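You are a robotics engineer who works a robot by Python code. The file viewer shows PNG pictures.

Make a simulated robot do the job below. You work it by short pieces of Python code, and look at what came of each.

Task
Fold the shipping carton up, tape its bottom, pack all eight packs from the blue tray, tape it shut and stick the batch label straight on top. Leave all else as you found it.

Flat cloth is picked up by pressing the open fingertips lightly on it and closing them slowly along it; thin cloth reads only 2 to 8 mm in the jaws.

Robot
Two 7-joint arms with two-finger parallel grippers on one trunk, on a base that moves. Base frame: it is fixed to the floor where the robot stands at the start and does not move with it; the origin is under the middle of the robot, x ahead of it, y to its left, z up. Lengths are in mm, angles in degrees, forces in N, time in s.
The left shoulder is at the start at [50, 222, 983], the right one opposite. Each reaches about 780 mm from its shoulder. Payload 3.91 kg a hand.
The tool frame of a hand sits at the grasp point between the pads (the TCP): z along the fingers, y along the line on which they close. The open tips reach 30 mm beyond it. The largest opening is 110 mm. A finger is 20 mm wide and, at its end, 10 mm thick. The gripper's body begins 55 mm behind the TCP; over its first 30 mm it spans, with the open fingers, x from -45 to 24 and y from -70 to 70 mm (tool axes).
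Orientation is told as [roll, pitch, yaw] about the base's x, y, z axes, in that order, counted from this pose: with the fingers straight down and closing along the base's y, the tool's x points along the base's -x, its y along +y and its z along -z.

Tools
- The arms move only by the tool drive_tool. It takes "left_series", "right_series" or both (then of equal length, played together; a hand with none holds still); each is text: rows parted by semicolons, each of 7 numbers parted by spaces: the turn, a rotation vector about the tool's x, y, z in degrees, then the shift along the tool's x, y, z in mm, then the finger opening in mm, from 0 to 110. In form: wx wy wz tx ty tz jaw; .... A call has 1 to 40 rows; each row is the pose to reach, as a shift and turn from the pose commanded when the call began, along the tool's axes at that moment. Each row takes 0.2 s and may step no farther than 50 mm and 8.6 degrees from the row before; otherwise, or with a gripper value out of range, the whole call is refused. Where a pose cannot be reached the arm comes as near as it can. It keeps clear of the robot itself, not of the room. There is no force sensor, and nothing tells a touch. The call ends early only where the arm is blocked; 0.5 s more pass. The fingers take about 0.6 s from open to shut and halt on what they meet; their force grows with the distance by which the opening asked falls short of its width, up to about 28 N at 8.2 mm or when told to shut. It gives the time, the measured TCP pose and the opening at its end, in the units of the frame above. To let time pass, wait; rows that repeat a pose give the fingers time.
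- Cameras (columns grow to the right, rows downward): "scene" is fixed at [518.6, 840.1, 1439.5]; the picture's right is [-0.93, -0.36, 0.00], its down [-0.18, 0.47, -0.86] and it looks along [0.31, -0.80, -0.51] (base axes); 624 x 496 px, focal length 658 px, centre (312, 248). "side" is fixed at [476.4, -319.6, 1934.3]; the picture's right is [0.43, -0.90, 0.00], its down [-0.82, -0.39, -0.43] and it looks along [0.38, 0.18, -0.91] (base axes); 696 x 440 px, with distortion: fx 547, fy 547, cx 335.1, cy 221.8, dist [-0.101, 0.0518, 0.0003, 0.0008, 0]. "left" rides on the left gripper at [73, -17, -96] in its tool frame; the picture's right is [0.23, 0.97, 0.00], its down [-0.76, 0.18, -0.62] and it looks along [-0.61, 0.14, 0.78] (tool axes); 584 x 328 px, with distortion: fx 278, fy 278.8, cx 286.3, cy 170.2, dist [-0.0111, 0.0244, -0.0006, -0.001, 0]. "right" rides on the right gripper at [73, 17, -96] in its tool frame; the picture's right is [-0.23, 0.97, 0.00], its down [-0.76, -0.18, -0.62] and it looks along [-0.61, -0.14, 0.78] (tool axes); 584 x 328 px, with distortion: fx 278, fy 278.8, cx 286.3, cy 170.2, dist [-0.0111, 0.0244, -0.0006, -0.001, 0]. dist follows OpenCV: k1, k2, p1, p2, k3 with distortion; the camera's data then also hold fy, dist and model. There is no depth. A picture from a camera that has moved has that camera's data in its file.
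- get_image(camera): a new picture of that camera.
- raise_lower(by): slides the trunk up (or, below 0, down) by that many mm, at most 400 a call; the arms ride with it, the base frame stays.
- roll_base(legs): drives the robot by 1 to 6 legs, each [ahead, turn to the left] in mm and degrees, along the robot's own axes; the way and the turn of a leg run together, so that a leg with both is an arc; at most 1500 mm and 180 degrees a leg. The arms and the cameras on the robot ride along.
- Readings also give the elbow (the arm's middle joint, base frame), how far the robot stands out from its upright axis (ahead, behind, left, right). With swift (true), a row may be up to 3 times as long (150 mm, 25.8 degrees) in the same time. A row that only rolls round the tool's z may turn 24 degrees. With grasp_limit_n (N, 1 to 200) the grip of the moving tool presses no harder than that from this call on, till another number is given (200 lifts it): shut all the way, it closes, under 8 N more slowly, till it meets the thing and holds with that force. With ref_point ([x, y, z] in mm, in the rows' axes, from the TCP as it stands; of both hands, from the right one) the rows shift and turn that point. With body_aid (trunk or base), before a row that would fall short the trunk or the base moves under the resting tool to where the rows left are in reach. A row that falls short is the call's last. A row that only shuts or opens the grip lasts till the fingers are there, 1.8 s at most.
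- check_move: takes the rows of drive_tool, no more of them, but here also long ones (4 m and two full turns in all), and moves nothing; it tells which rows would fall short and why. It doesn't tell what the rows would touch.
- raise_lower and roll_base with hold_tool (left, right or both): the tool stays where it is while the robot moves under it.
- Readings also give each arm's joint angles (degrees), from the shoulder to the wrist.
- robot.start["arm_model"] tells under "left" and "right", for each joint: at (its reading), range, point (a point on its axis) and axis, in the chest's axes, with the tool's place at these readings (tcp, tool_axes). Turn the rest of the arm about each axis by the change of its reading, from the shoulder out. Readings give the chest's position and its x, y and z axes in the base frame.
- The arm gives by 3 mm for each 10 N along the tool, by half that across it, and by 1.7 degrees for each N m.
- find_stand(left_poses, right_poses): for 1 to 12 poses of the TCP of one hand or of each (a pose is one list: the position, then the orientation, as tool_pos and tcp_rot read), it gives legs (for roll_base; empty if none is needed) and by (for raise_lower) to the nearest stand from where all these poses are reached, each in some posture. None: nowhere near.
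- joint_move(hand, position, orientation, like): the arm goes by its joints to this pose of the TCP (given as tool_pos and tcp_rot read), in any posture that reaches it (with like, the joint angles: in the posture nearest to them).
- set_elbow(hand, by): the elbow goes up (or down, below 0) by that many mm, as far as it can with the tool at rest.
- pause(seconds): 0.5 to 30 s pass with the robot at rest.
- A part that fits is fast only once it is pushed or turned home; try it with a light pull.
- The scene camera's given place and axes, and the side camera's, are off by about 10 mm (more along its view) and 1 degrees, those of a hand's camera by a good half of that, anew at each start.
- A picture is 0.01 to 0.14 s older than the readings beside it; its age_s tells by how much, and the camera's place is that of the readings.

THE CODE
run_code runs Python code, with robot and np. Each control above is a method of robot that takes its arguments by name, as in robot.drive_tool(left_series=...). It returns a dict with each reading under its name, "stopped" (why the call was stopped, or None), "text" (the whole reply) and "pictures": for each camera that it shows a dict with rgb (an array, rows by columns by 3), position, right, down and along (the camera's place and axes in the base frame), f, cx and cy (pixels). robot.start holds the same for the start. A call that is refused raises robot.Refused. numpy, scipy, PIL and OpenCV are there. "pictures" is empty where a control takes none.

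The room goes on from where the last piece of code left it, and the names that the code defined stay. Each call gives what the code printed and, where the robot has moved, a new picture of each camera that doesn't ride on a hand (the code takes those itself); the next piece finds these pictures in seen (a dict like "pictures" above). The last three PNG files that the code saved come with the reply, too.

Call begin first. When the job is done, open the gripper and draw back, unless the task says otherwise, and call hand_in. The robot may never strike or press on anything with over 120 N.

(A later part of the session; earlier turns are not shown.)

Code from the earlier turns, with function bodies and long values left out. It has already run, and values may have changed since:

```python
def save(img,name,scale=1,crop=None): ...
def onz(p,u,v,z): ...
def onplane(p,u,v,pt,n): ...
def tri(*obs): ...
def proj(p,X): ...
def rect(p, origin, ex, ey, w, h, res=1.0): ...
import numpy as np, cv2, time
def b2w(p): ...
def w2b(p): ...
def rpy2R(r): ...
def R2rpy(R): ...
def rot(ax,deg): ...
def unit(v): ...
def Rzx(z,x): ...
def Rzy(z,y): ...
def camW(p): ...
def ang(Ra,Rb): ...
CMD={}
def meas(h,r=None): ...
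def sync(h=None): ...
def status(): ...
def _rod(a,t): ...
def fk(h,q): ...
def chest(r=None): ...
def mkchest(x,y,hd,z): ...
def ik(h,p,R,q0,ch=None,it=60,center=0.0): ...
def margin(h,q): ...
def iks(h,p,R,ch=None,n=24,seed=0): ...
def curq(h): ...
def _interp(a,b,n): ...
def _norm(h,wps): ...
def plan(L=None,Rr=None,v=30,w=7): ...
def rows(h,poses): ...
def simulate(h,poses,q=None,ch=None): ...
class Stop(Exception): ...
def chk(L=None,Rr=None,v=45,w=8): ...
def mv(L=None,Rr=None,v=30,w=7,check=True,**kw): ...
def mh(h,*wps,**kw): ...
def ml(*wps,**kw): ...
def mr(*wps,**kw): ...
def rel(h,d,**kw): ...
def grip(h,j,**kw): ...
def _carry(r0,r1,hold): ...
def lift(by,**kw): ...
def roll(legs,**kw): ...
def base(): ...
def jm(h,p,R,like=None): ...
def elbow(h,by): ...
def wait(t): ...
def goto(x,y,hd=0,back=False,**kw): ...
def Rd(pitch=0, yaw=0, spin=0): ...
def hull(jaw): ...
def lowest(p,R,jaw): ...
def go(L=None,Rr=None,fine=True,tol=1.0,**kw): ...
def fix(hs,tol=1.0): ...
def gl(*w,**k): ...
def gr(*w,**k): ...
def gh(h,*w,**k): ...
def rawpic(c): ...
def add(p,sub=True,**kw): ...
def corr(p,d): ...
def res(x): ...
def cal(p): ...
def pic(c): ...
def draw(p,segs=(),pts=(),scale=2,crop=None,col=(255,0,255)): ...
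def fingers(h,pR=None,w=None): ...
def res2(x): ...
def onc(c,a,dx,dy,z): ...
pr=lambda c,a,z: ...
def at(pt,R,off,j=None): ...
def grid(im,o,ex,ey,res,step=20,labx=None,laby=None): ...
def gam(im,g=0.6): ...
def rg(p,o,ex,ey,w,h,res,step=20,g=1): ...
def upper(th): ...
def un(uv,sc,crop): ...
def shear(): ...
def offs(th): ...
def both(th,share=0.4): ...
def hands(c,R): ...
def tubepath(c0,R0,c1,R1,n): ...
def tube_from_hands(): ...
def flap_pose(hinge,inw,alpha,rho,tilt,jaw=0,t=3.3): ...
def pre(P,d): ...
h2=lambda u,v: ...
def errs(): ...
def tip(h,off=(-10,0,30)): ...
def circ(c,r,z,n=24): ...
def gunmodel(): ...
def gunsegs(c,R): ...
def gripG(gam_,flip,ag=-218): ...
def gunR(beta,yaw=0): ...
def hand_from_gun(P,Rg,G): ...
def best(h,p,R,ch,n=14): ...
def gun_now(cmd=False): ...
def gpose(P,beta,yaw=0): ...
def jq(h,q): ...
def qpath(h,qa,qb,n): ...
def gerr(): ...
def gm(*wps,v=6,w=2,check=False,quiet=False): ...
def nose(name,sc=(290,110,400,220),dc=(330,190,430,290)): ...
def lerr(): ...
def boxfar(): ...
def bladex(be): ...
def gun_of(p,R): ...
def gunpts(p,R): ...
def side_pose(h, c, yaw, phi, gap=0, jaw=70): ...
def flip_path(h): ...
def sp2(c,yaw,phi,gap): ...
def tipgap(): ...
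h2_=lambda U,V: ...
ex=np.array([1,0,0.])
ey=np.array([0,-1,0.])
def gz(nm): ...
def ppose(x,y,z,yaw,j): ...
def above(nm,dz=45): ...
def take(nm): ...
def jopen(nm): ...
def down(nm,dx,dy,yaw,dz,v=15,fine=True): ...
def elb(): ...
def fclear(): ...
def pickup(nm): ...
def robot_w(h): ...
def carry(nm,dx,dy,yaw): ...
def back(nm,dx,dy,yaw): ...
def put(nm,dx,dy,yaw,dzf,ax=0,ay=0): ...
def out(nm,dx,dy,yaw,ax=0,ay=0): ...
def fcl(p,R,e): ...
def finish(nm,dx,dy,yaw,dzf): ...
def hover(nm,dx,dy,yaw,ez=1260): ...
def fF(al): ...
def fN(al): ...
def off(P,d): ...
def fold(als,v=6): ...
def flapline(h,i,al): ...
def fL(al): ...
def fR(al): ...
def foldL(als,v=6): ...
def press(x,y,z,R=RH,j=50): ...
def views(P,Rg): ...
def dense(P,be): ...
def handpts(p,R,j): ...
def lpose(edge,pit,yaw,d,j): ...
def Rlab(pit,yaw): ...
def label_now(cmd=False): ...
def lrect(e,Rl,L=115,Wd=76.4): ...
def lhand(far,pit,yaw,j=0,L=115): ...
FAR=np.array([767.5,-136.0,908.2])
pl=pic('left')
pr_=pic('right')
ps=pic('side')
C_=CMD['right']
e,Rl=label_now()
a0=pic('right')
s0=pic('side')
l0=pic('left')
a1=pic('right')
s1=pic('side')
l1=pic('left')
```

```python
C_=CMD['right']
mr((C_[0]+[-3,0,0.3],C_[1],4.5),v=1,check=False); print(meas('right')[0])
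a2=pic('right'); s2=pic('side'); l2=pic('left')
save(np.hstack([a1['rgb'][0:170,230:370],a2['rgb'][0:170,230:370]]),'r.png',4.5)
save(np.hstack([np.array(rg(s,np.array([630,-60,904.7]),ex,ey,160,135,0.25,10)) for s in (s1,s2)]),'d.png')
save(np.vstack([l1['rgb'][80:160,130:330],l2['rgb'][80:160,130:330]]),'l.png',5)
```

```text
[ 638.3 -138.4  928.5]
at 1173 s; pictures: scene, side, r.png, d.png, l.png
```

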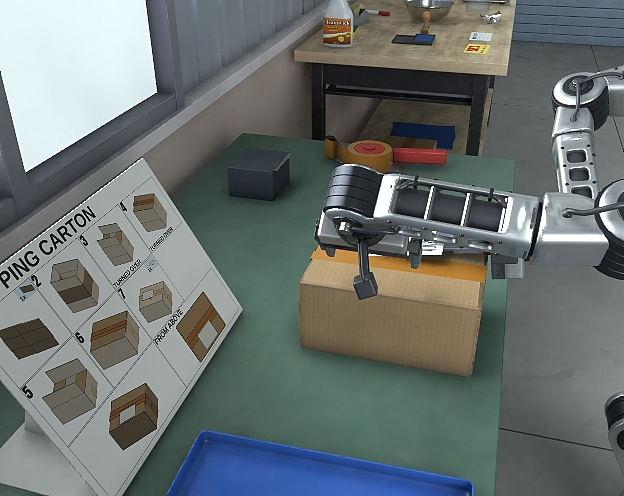

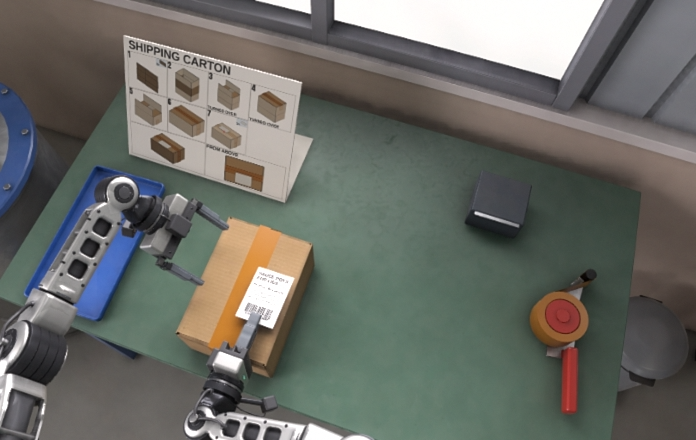

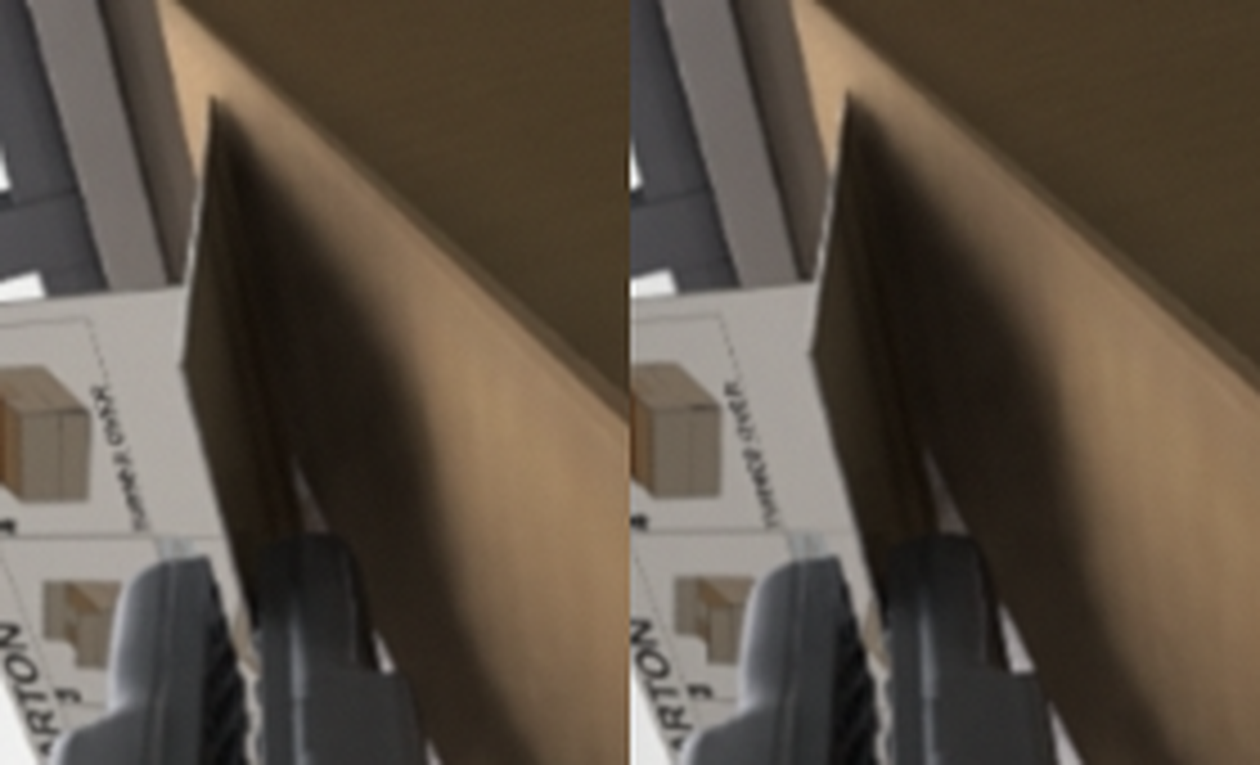

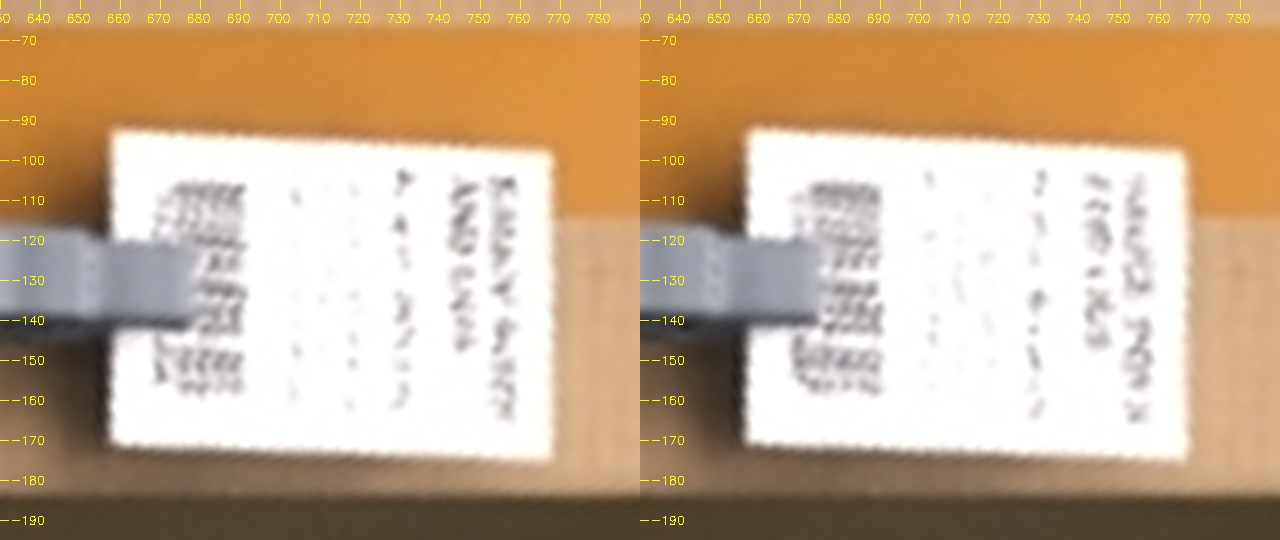

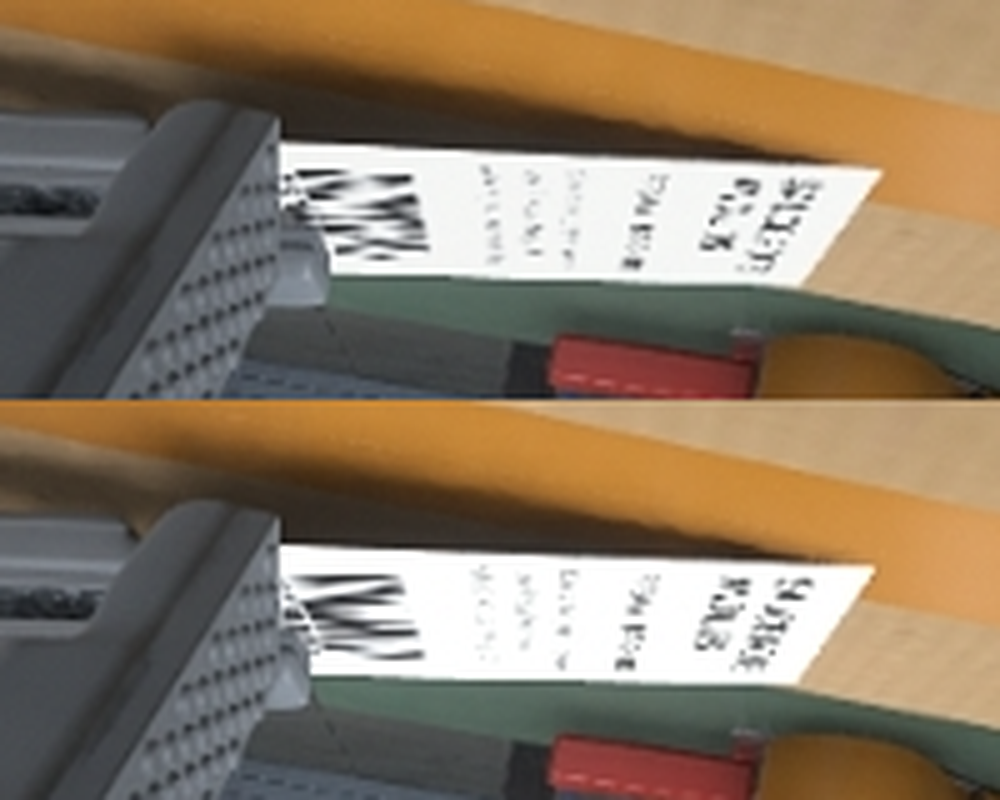

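```python
RB=Rd(12,-180,0)
def stop(x,z=909.5,j=44): # x of the fingers' forward face at the tip
    return at(np.array([x,-136.8,z]),RB,np.array([10,0,30.]),j)
gl((np.array([730,-20,1040.]),Rd(25,-110,0),44),fine=False)
print(chk(L=[stop(650,1020),stop(643,960),stop(643)]))
gl(stop(650,1020),fine=False,v=25)
gl(stop(643,965),v=12)
status()
pl=pic('left'); save(pl['rgb'],'l.png',2)
pc=pic('scene'); save(pc['rgb'],'s.png',5,(360,150,540,300))
```

```text
every row is in reach
left p [ 640.2 -137.3  996.9] z [-0.2, 0.0, -0.98] x [0.98, -0.01, -0.2] w 44.1 err [ 0.7 -0.5  0.5] 0.5 q [87.9, 12.6, -84.0, 62.3, 94.5, -101.7, -130.0] elb [ 477.7   66.9 1165.5]
right p [ 638.1 -138.4  928.2] z [0.99, 0.0, -0.16] x [0.0, -1.0, 0.0] w 4.1 err [ 0.4 -0.2 -0.2] 0.3 q [73.5, -1.2, -114.9, 88.7, -6.0, -93.1, 24.7] elb [ 468.3 -399.9 1083.7]
t 1179.1 base [ 133.7 -203.5] 0.3 chest z 1173.5 stopped None
at 1179 s; pictures: scene, side, l.png, s.png
```

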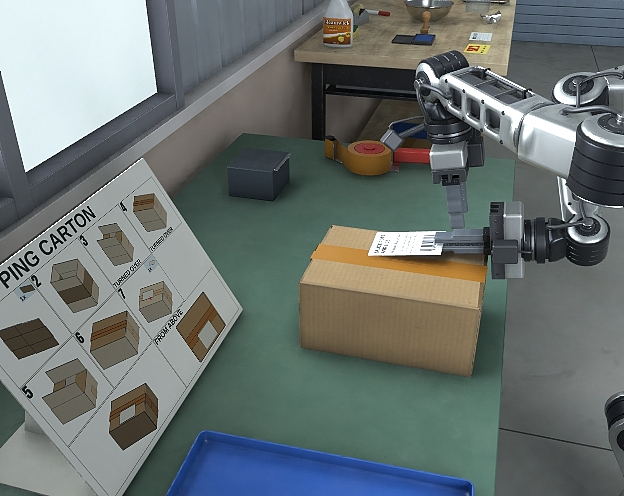

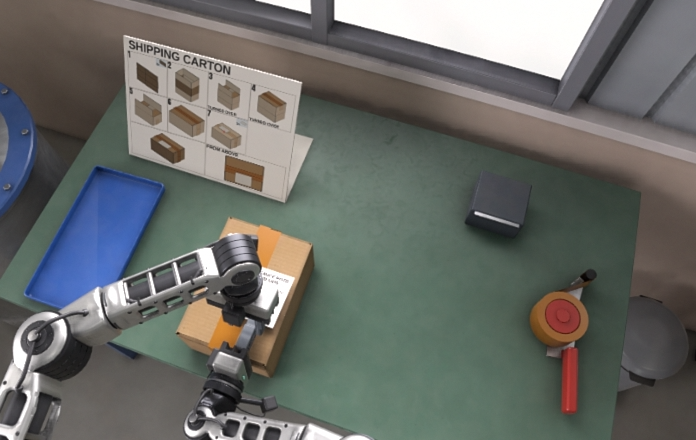

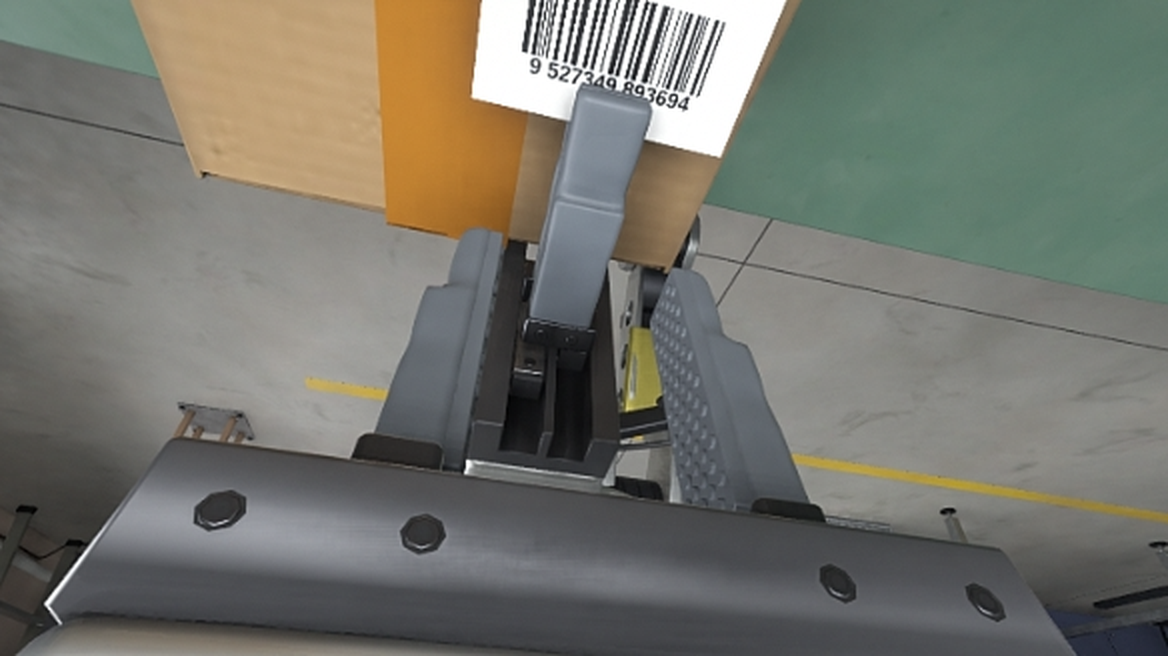

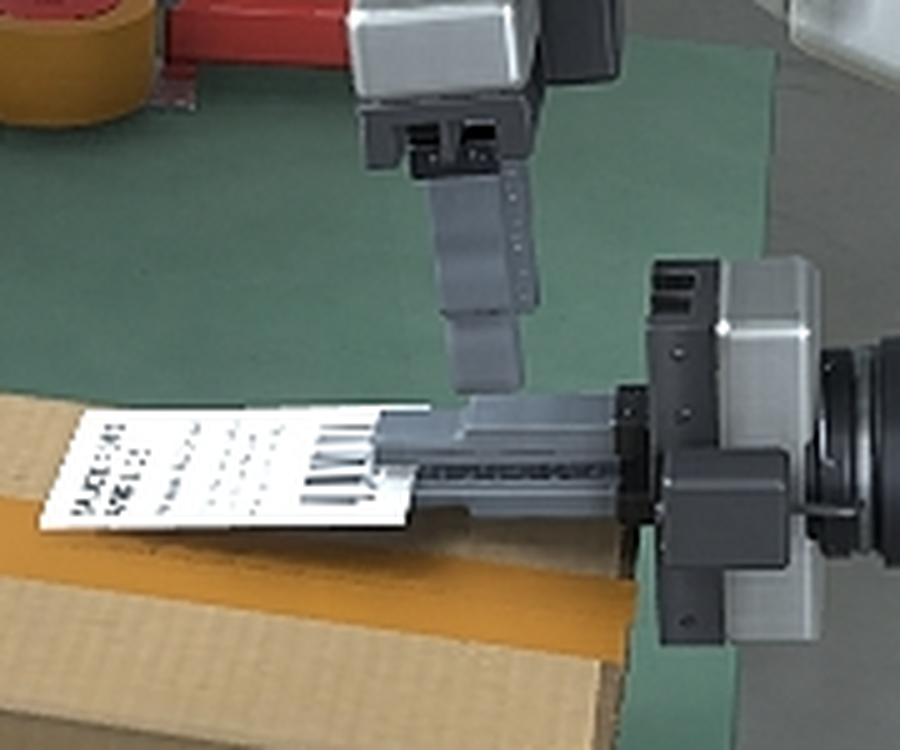

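```python
gl(stop(643,930),v=8,fine=False)
gl(stop(643,910),v=4,tol=0.8); print(np.round(tip('left',(10,0,30)),1))
l0=pic('left')
ml(stop(650,910),v=1.5,check=False)
ml(stop(657,910),v=1.2,check=False); print(np.round(tip('left',(10,0,30)),1))
l1=pic('left')
save(np.vstack([l0['rgb'][:200,100:500],l1['rgb'][:200,100:500]]),'l.png',2.5)
save(rg(l1,np.array([620,-70,923.]),ex,ey,110,130,0.2,10),'a.png')
pc=pic('scene'); save(pc['rgb'],'s.png',6,(360,180,520,290))
```

```text
[ 644.5 -136.1  908.6]
[ 658.4 -136.3  909.8]
at 1185 s; pictures: scene, side, l.png, a.png, s.png
```

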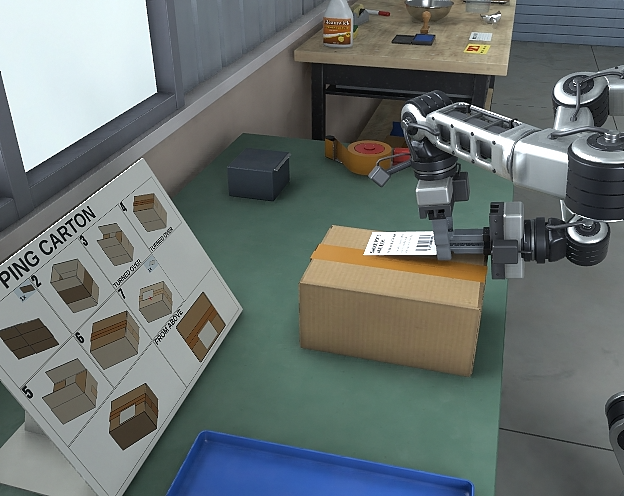

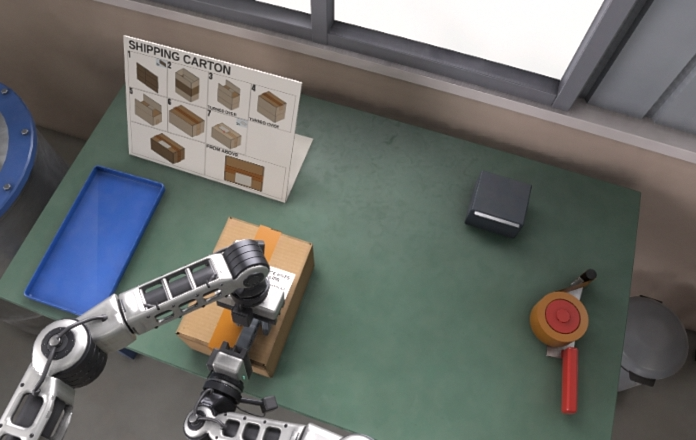

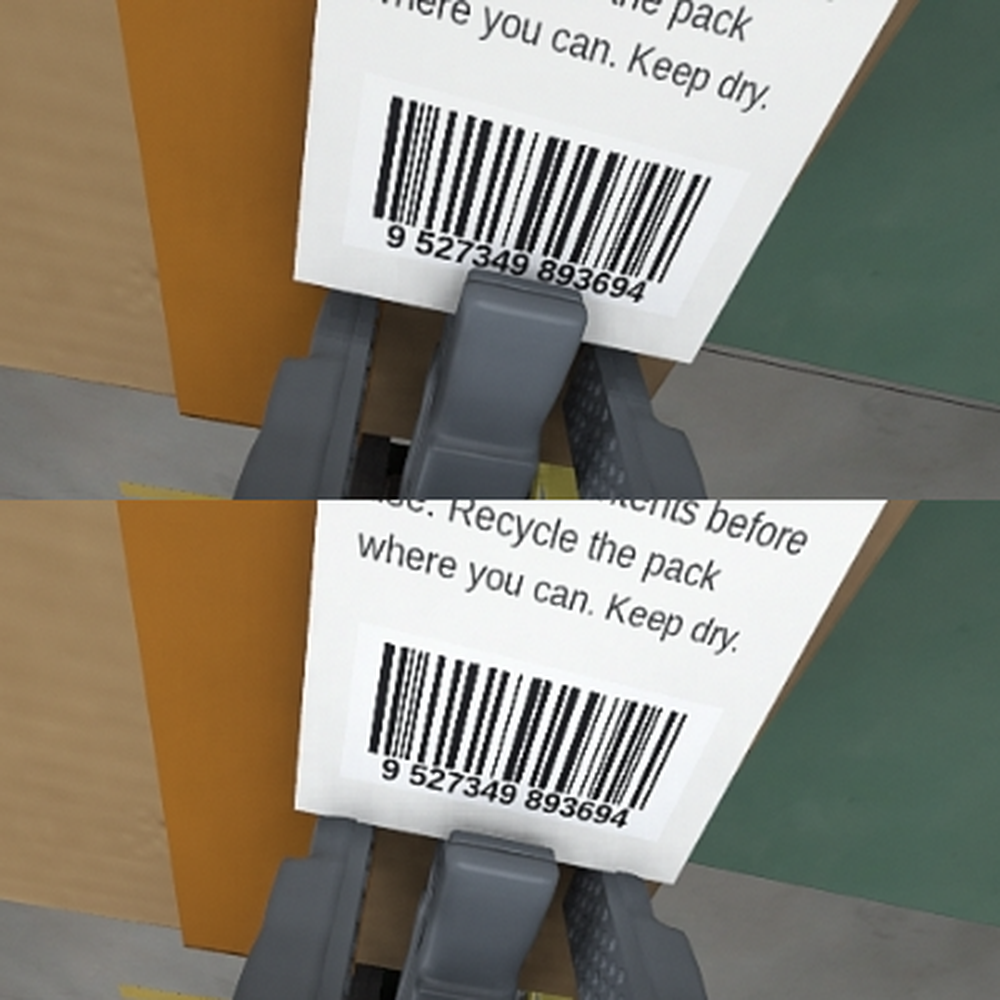

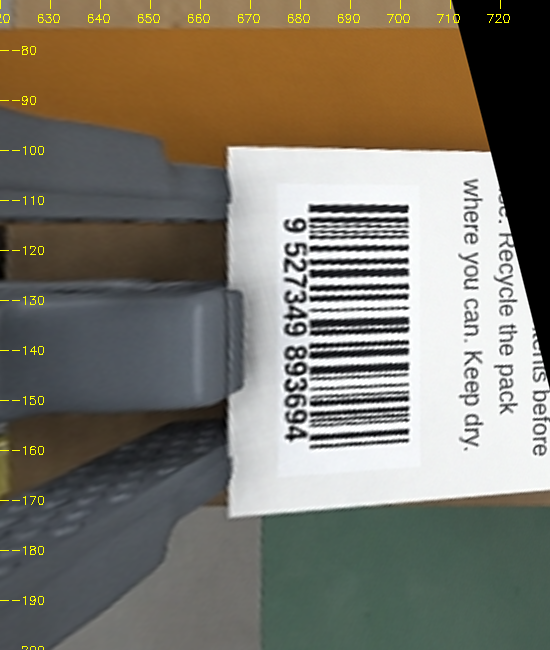

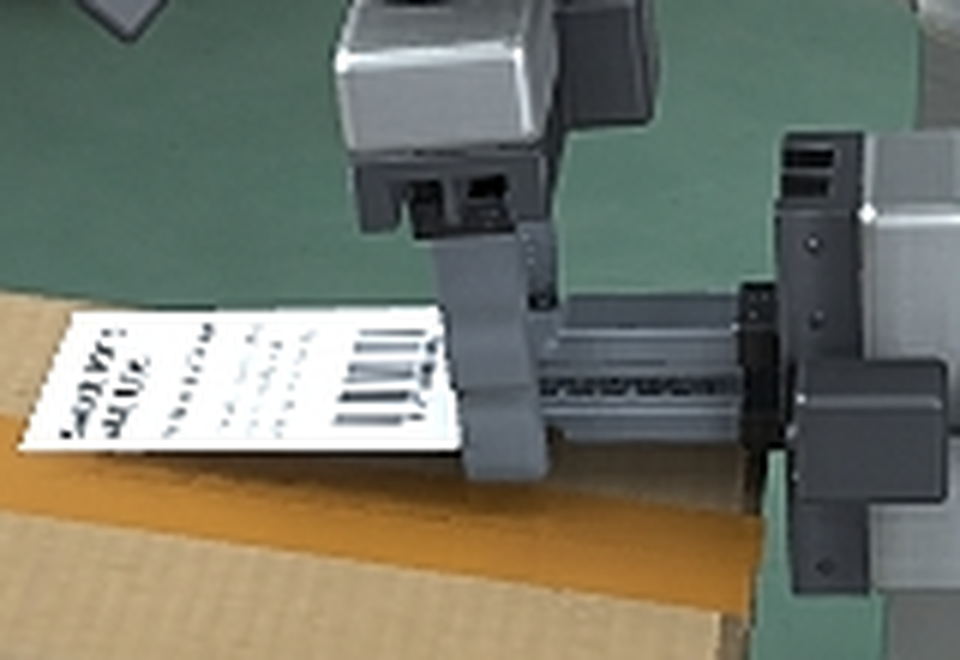

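```python
C_=CMD['right']
mr((C_[0]+[-1.5,0,-3],C_[1],4.5),v=1,check=False)
mr((C_[0]+[-10,0,-3],C_[1],4.5),v=1.2,check=False)
mr((C_[0]+[-45,0,3],C_[1],4.5),v=6,check=False)
l1=pic('left'); save(l1['rgb'],'l.png',2)
save(rg(l1,np.array([620,-70,905.]),ex,ey,110,130,0.2,10),'a.png')
pc=pic('scene'); save(pc['rgb'],'s.png',6,(340,180,520,290))
```

```text
at 1190 s; pictures: scene, side, l.png, a.png, s.png
```

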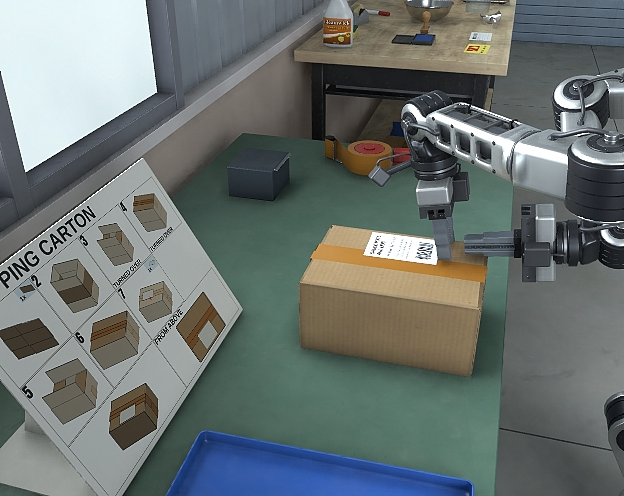

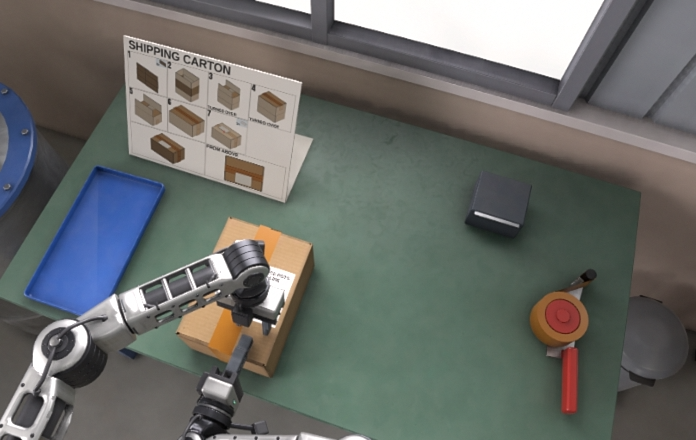

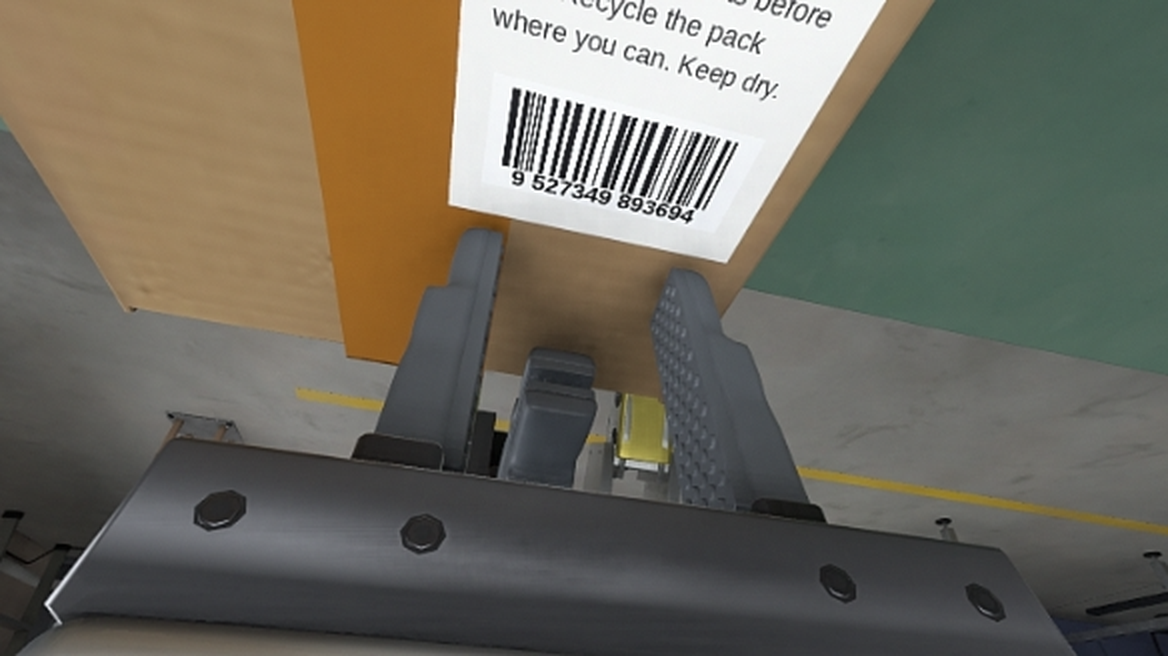

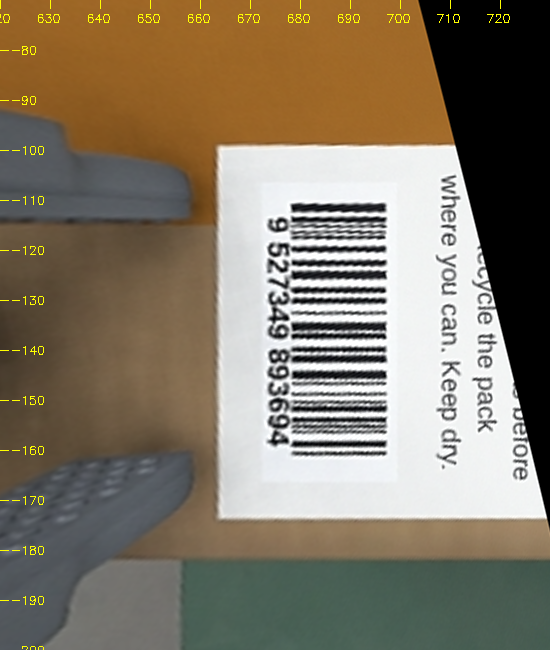

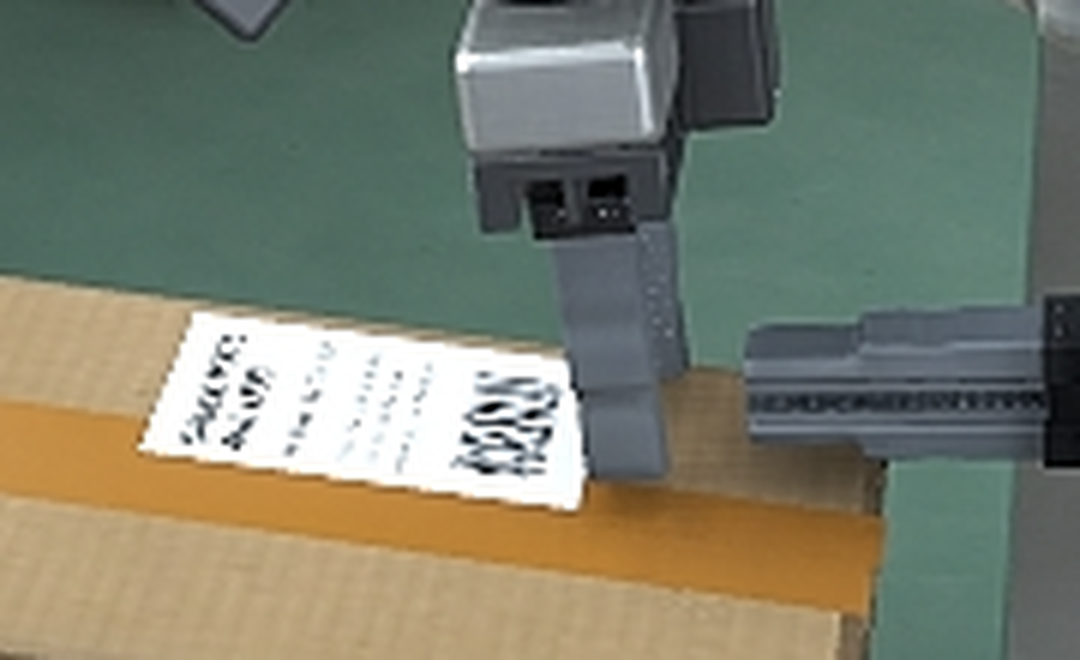

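```python
ml(stop(652,930),v=5,check=False)
gl(stop(660,1010),v=20,fine=False)
C_=meas('right')
gr((C_[0]+[-25,-60,50],C_[1],30),(np.array([600,-420,1060.]),Rd(45,0,0),60),fine=False)
gl((np.array([660,-60,1040.]),Rd(12,-90,0),0),fine=False)
gl((np.array([600,40,1040.]),Rd(8,0,0),0),fine=False)
ps=pic('side'); save(rg(ps,np.array([560,35,904.7]),ex,ey,320,250,0.3),'d.png')
roll([[110,0]]); status()
```

```text
left p [ 706.7   38.9 1042.9] z [0.14, -0.0, -0.99] x [-0.99, 0.01, -0.14] w 0.0 err [0. 0. 0.] 0.0 q [96.8, 52.8, -86.7, 102.6, 89.9, -92.4, 49.1] elb [ 481.2  246.2 1191.1]
right p [ 704.6 -418.3 1058.2] z [0.71, 0.0, -0.71] x [-0.71, 0.0, -0.71] w 60.0 err [0. 0. 0.] 0.0 q [66.7, 58.6, -57.6, 130.5, 47.5, -87.5, 63.1] elb [ 449.1 -670.6 1107.2]
t 1204.1 base [ 238.  -202.8] 0.3 chest z 1165.7 stopped None
at 1204 s; pictures: scene, side, d.png
```

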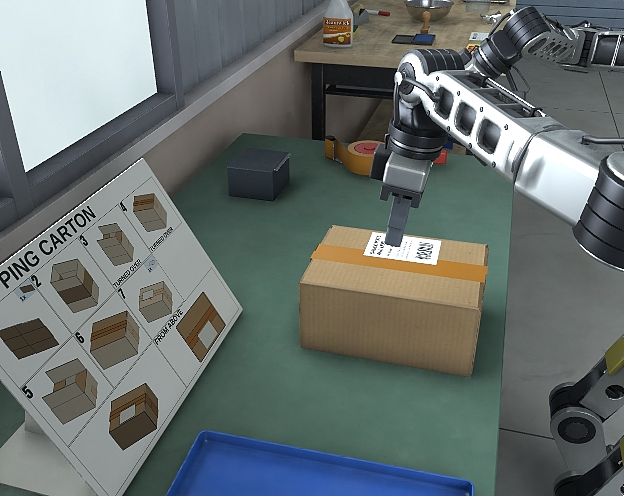

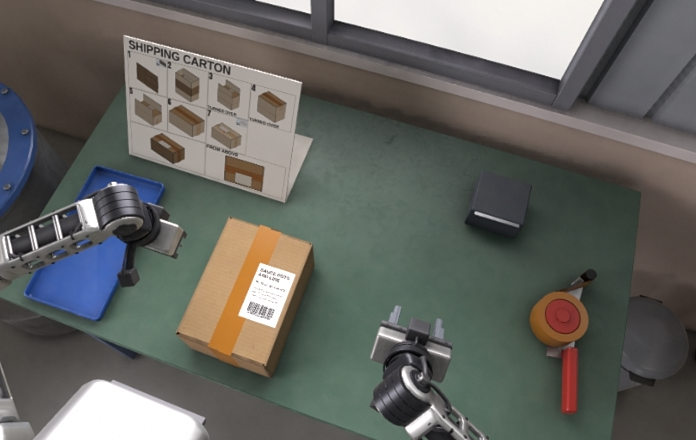

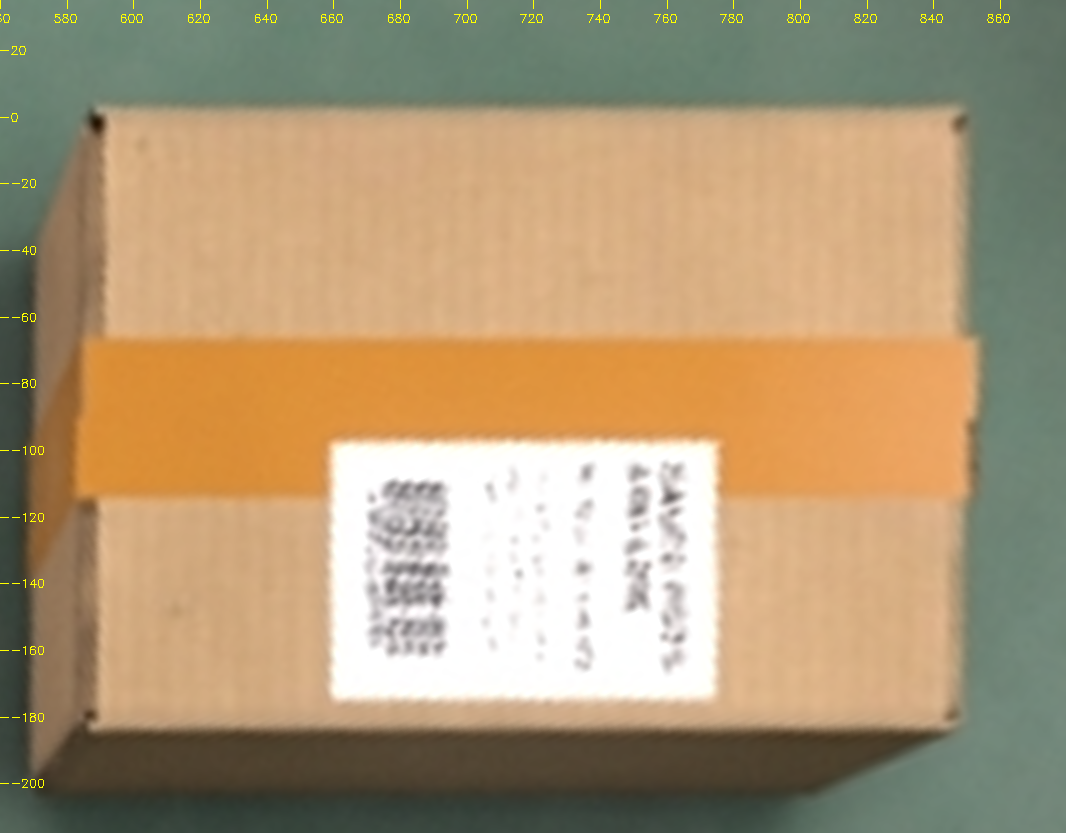

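```python
RV=Rd(2,0,0); LCX,LCY=717.7,-136.0
def dab_pose(x,y,z,j): return at(np.array([x,y,z],float),RV,np.array([0,0,30.]),j)
print(chk(L=[dab_pose(LCX,LCY,960,0),dab_pose(765,LCY,910,0),dab_pose(670,LCY,910,0)]))
gl(dab_pose(LCX,LCY,960,0),v=25,fine=False)
gl(dab_pose(LCX,LCY,912,0),v=8)
for z in [907,904,902,900]:
    ml(dab_pose(LCX,LCY,z,0),v=1.5,check=False); print(z,np.round(tip('left',(0,0,30)),1))
wait(1.5)
pl=pic('left'); save(pl['rgb'],'l.png',2)
ml(dab_pose(LCX,LCY,912,0),v=3,check=False)
pl=pic('left'); save(pl['rgb'],'l2.png',2)
```

```text
every row is in reach
907 [ 717.1 -135.2  906. ]
904 [ 717.4 -135.3  904.9]
902 [ 717.4 -135.4  904.9]
900 [ 717.4 -135.4  904.8]
at 1214 s; pictures: scene, side, l.png, l2.png
```

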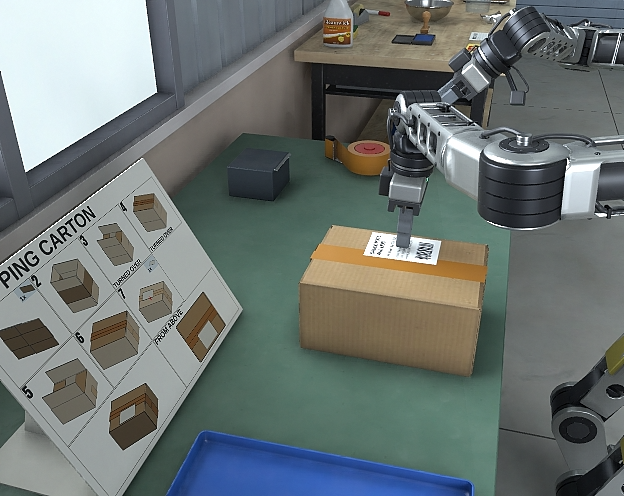

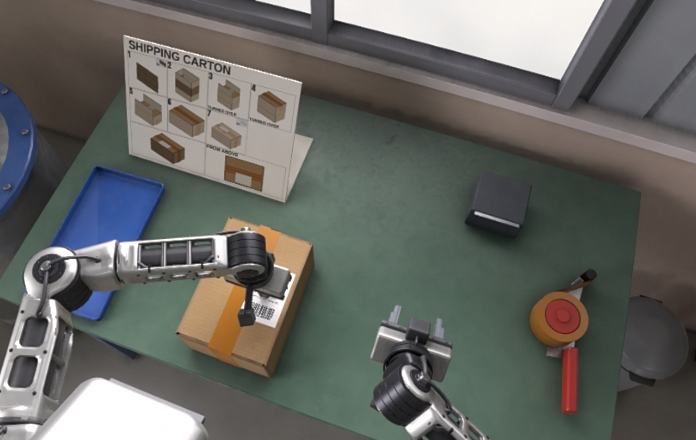

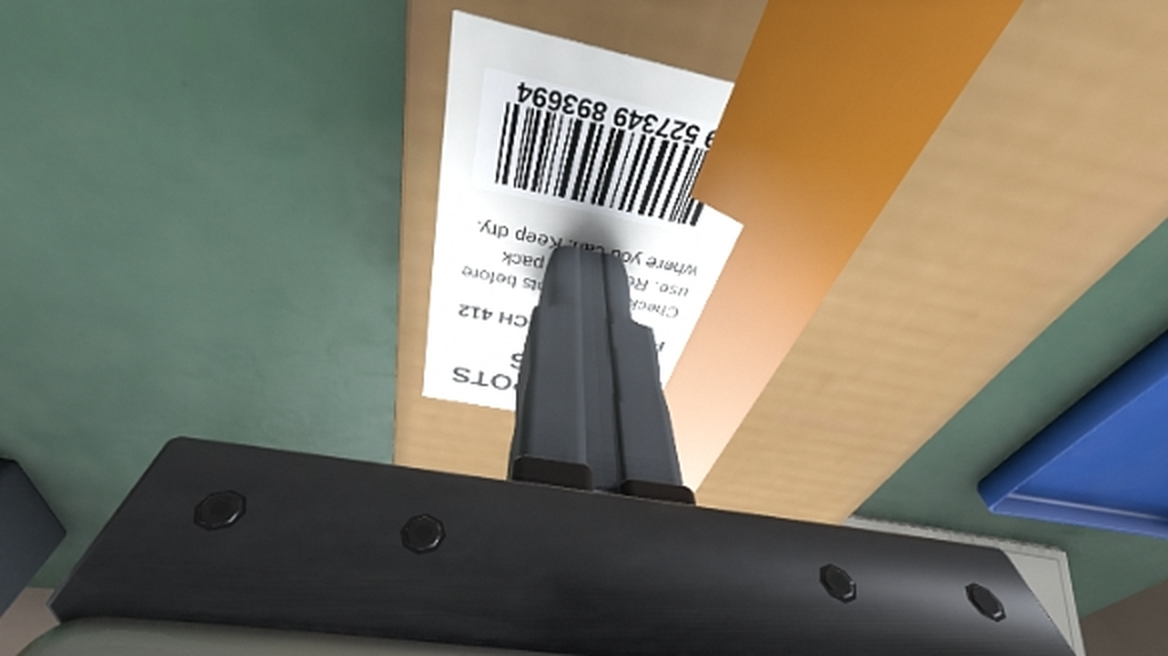

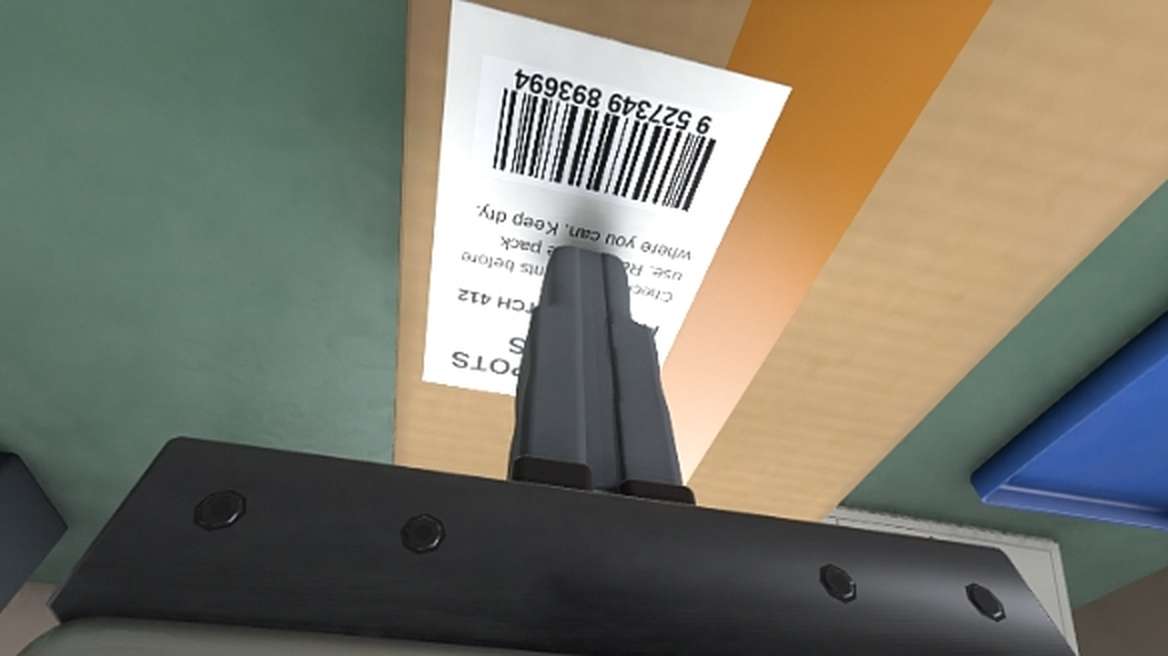

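```python
for j,xs in [(48,[LCX,742,765,694,671]),(0,[671,694,742,765])]:
    for x in xs:
        gl(dab_pose(x,LCY,912,j),v=15)
        ml(dab_pose(x,LCY,906,j),dab_pose(x,LCY,901.3,j),v=2,check=False)
        t=tip('left',(0,0,30)); wait(0.6)
        ml(dab_pose(x,LCY,912,j),v=4,check=False)
        print(j,x,np.round(t,1))
gl(dab_pose(735,LCY,960,110),v=15,fine=False)
pl=pic('left'); save(pl['rgb'],'l.png',2)
save(rg(pl,np.array([640,-70,905.]),ex,ey,160,130,0.2,10),'a.png')
```

```text
48 717.7 [ 718.2 -134.7  906.4]
48 742 [ 741.5 -139.1  905. ]
48 765 [ 766.7 -136.5  905. ]
48 694 [ 695.2 -134.5  904.9]
48 671 [ 670.  -132.8  905. ]
0 671 [ 669.9 -134.9  905.2]
0 694 [ 694.1 -136.2  905.1]
0 742 [ 740.9 -136.8  906.9]
0 765 [ 764.2 -135.9  905.4]
at 1255 s; pictures: scene, side, l.png, a.png
```

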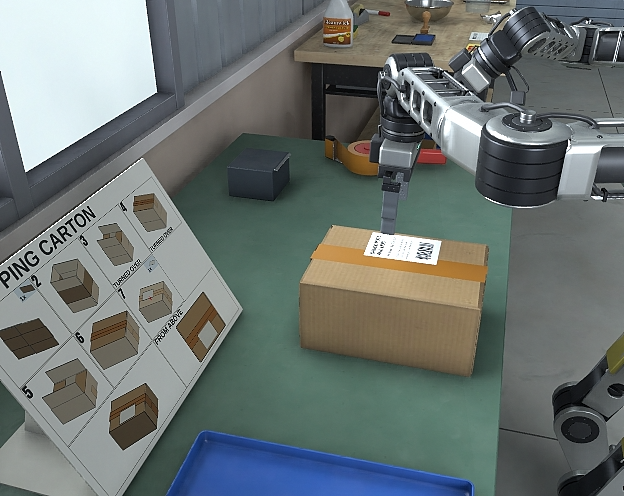

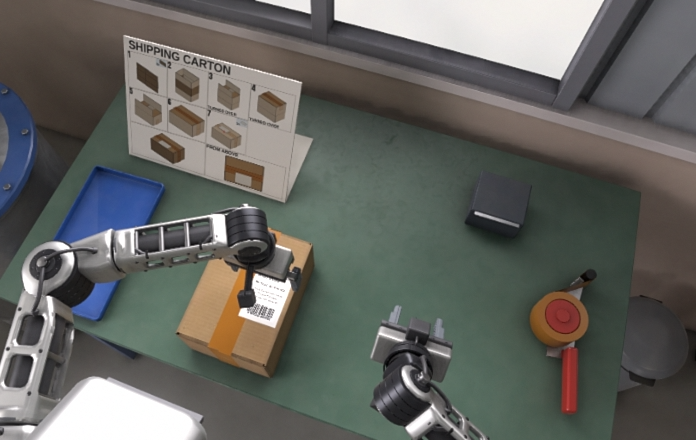

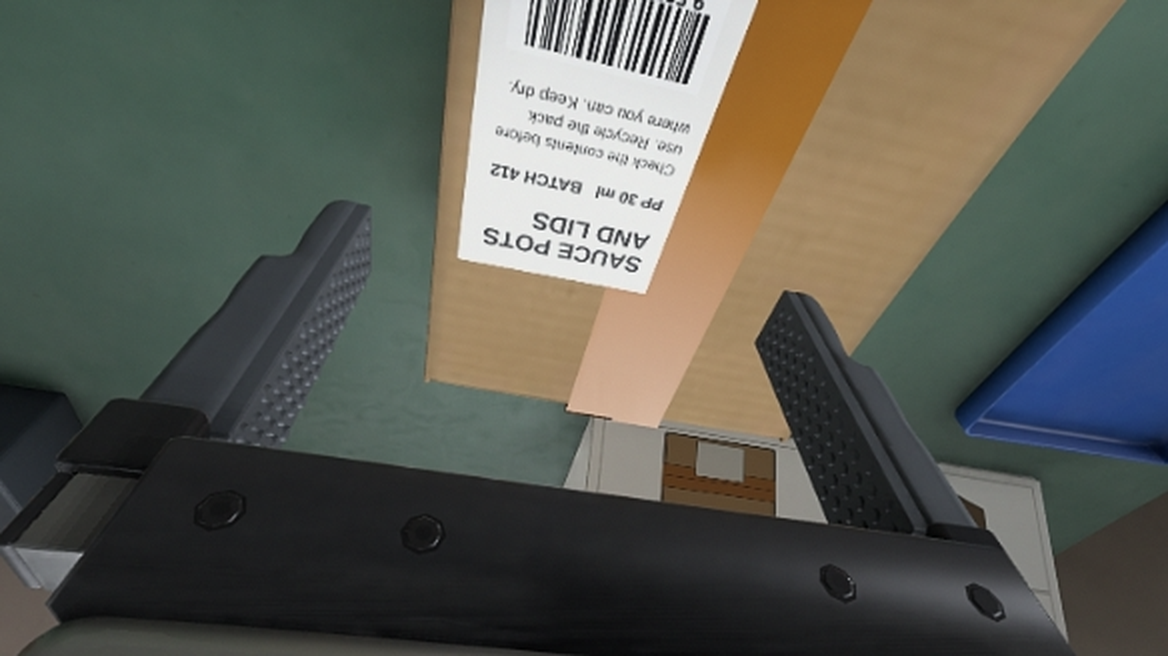

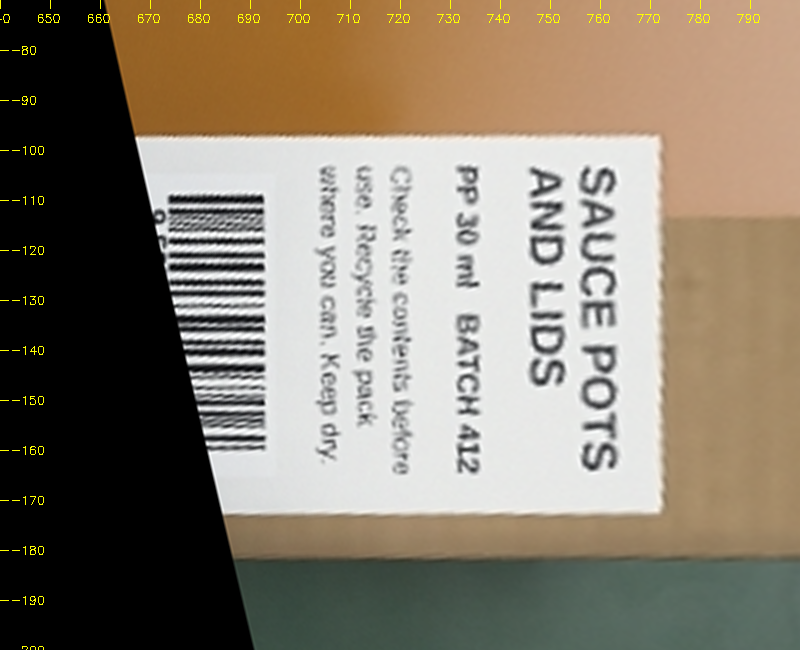

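```python
import inspect
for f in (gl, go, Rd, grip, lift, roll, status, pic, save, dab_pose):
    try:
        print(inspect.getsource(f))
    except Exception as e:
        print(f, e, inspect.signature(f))
status()
```

```text
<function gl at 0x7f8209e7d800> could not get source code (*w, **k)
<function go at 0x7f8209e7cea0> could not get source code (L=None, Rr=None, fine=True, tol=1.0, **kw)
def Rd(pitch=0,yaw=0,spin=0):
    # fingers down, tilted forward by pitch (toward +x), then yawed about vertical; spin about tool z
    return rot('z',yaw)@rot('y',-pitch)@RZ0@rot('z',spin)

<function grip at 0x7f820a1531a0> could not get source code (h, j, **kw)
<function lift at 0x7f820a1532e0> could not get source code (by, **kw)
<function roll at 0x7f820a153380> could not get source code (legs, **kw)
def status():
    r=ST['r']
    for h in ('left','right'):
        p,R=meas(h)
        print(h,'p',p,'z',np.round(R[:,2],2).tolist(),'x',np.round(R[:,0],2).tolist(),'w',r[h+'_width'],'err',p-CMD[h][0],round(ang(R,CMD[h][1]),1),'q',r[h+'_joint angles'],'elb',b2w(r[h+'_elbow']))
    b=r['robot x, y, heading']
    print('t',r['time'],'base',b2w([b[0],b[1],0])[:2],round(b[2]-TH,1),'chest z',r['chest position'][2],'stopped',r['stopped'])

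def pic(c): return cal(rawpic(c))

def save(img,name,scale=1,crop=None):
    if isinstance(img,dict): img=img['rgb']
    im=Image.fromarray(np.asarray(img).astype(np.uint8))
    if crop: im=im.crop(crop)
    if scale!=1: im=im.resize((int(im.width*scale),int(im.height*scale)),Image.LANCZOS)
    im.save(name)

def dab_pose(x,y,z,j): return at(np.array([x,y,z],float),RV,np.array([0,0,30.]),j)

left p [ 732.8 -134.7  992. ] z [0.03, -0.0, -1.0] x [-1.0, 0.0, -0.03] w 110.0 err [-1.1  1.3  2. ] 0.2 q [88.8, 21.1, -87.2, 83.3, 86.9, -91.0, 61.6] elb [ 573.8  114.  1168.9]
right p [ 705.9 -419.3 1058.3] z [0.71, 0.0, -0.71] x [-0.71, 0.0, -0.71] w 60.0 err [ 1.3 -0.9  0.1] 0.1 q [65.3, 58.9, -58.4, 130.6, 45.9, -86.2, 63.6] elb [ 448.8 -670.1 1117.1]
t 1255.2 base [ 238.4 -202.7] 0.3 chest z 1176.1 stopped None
at 1255 s; pictures: none, as the robot has not moved
```

```python
grip('right',110)
gl((np.array([700,-100,1080.]),Rd(10,0,0),110))
status()
a=pic('left'); save(a,'l.png',2)
s=pic('side'); save(s,'s.png',2)
c=pic('scene'); save(c,'c.png',2)
```

```text
left p [ 698.5 -100.9 1078.2] z [0.17, 0.0, -0.99] x [-0.99, -0.0, -0.17] w 110.0 err [-1.5 -0.9 -1.8] 0.3 q [96.6, 31.0, -82.2, 100.1, 88.2, -96.7, 68.8] elb [ 548.4  157.2 1212. ]
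right p [ 706.  -419.5 1058.3] z [0.71, 0.0, -0.71] x [-0.71, 0.0, -0.71] w 110.1 err [ 1.4 -1.2  0.1] 0.1 q [64.8, 59.0, -58.7, 130.7, 45.2, -85.8, 63.8] elb [ 448.7 -672.1 1119.2]
t 1257.9 base [ 238.4 -202.7] 0.3 chest z 1179.7 stopped None
at 1258 s; pictures: scene, side, l.png, s.png, c.png
```

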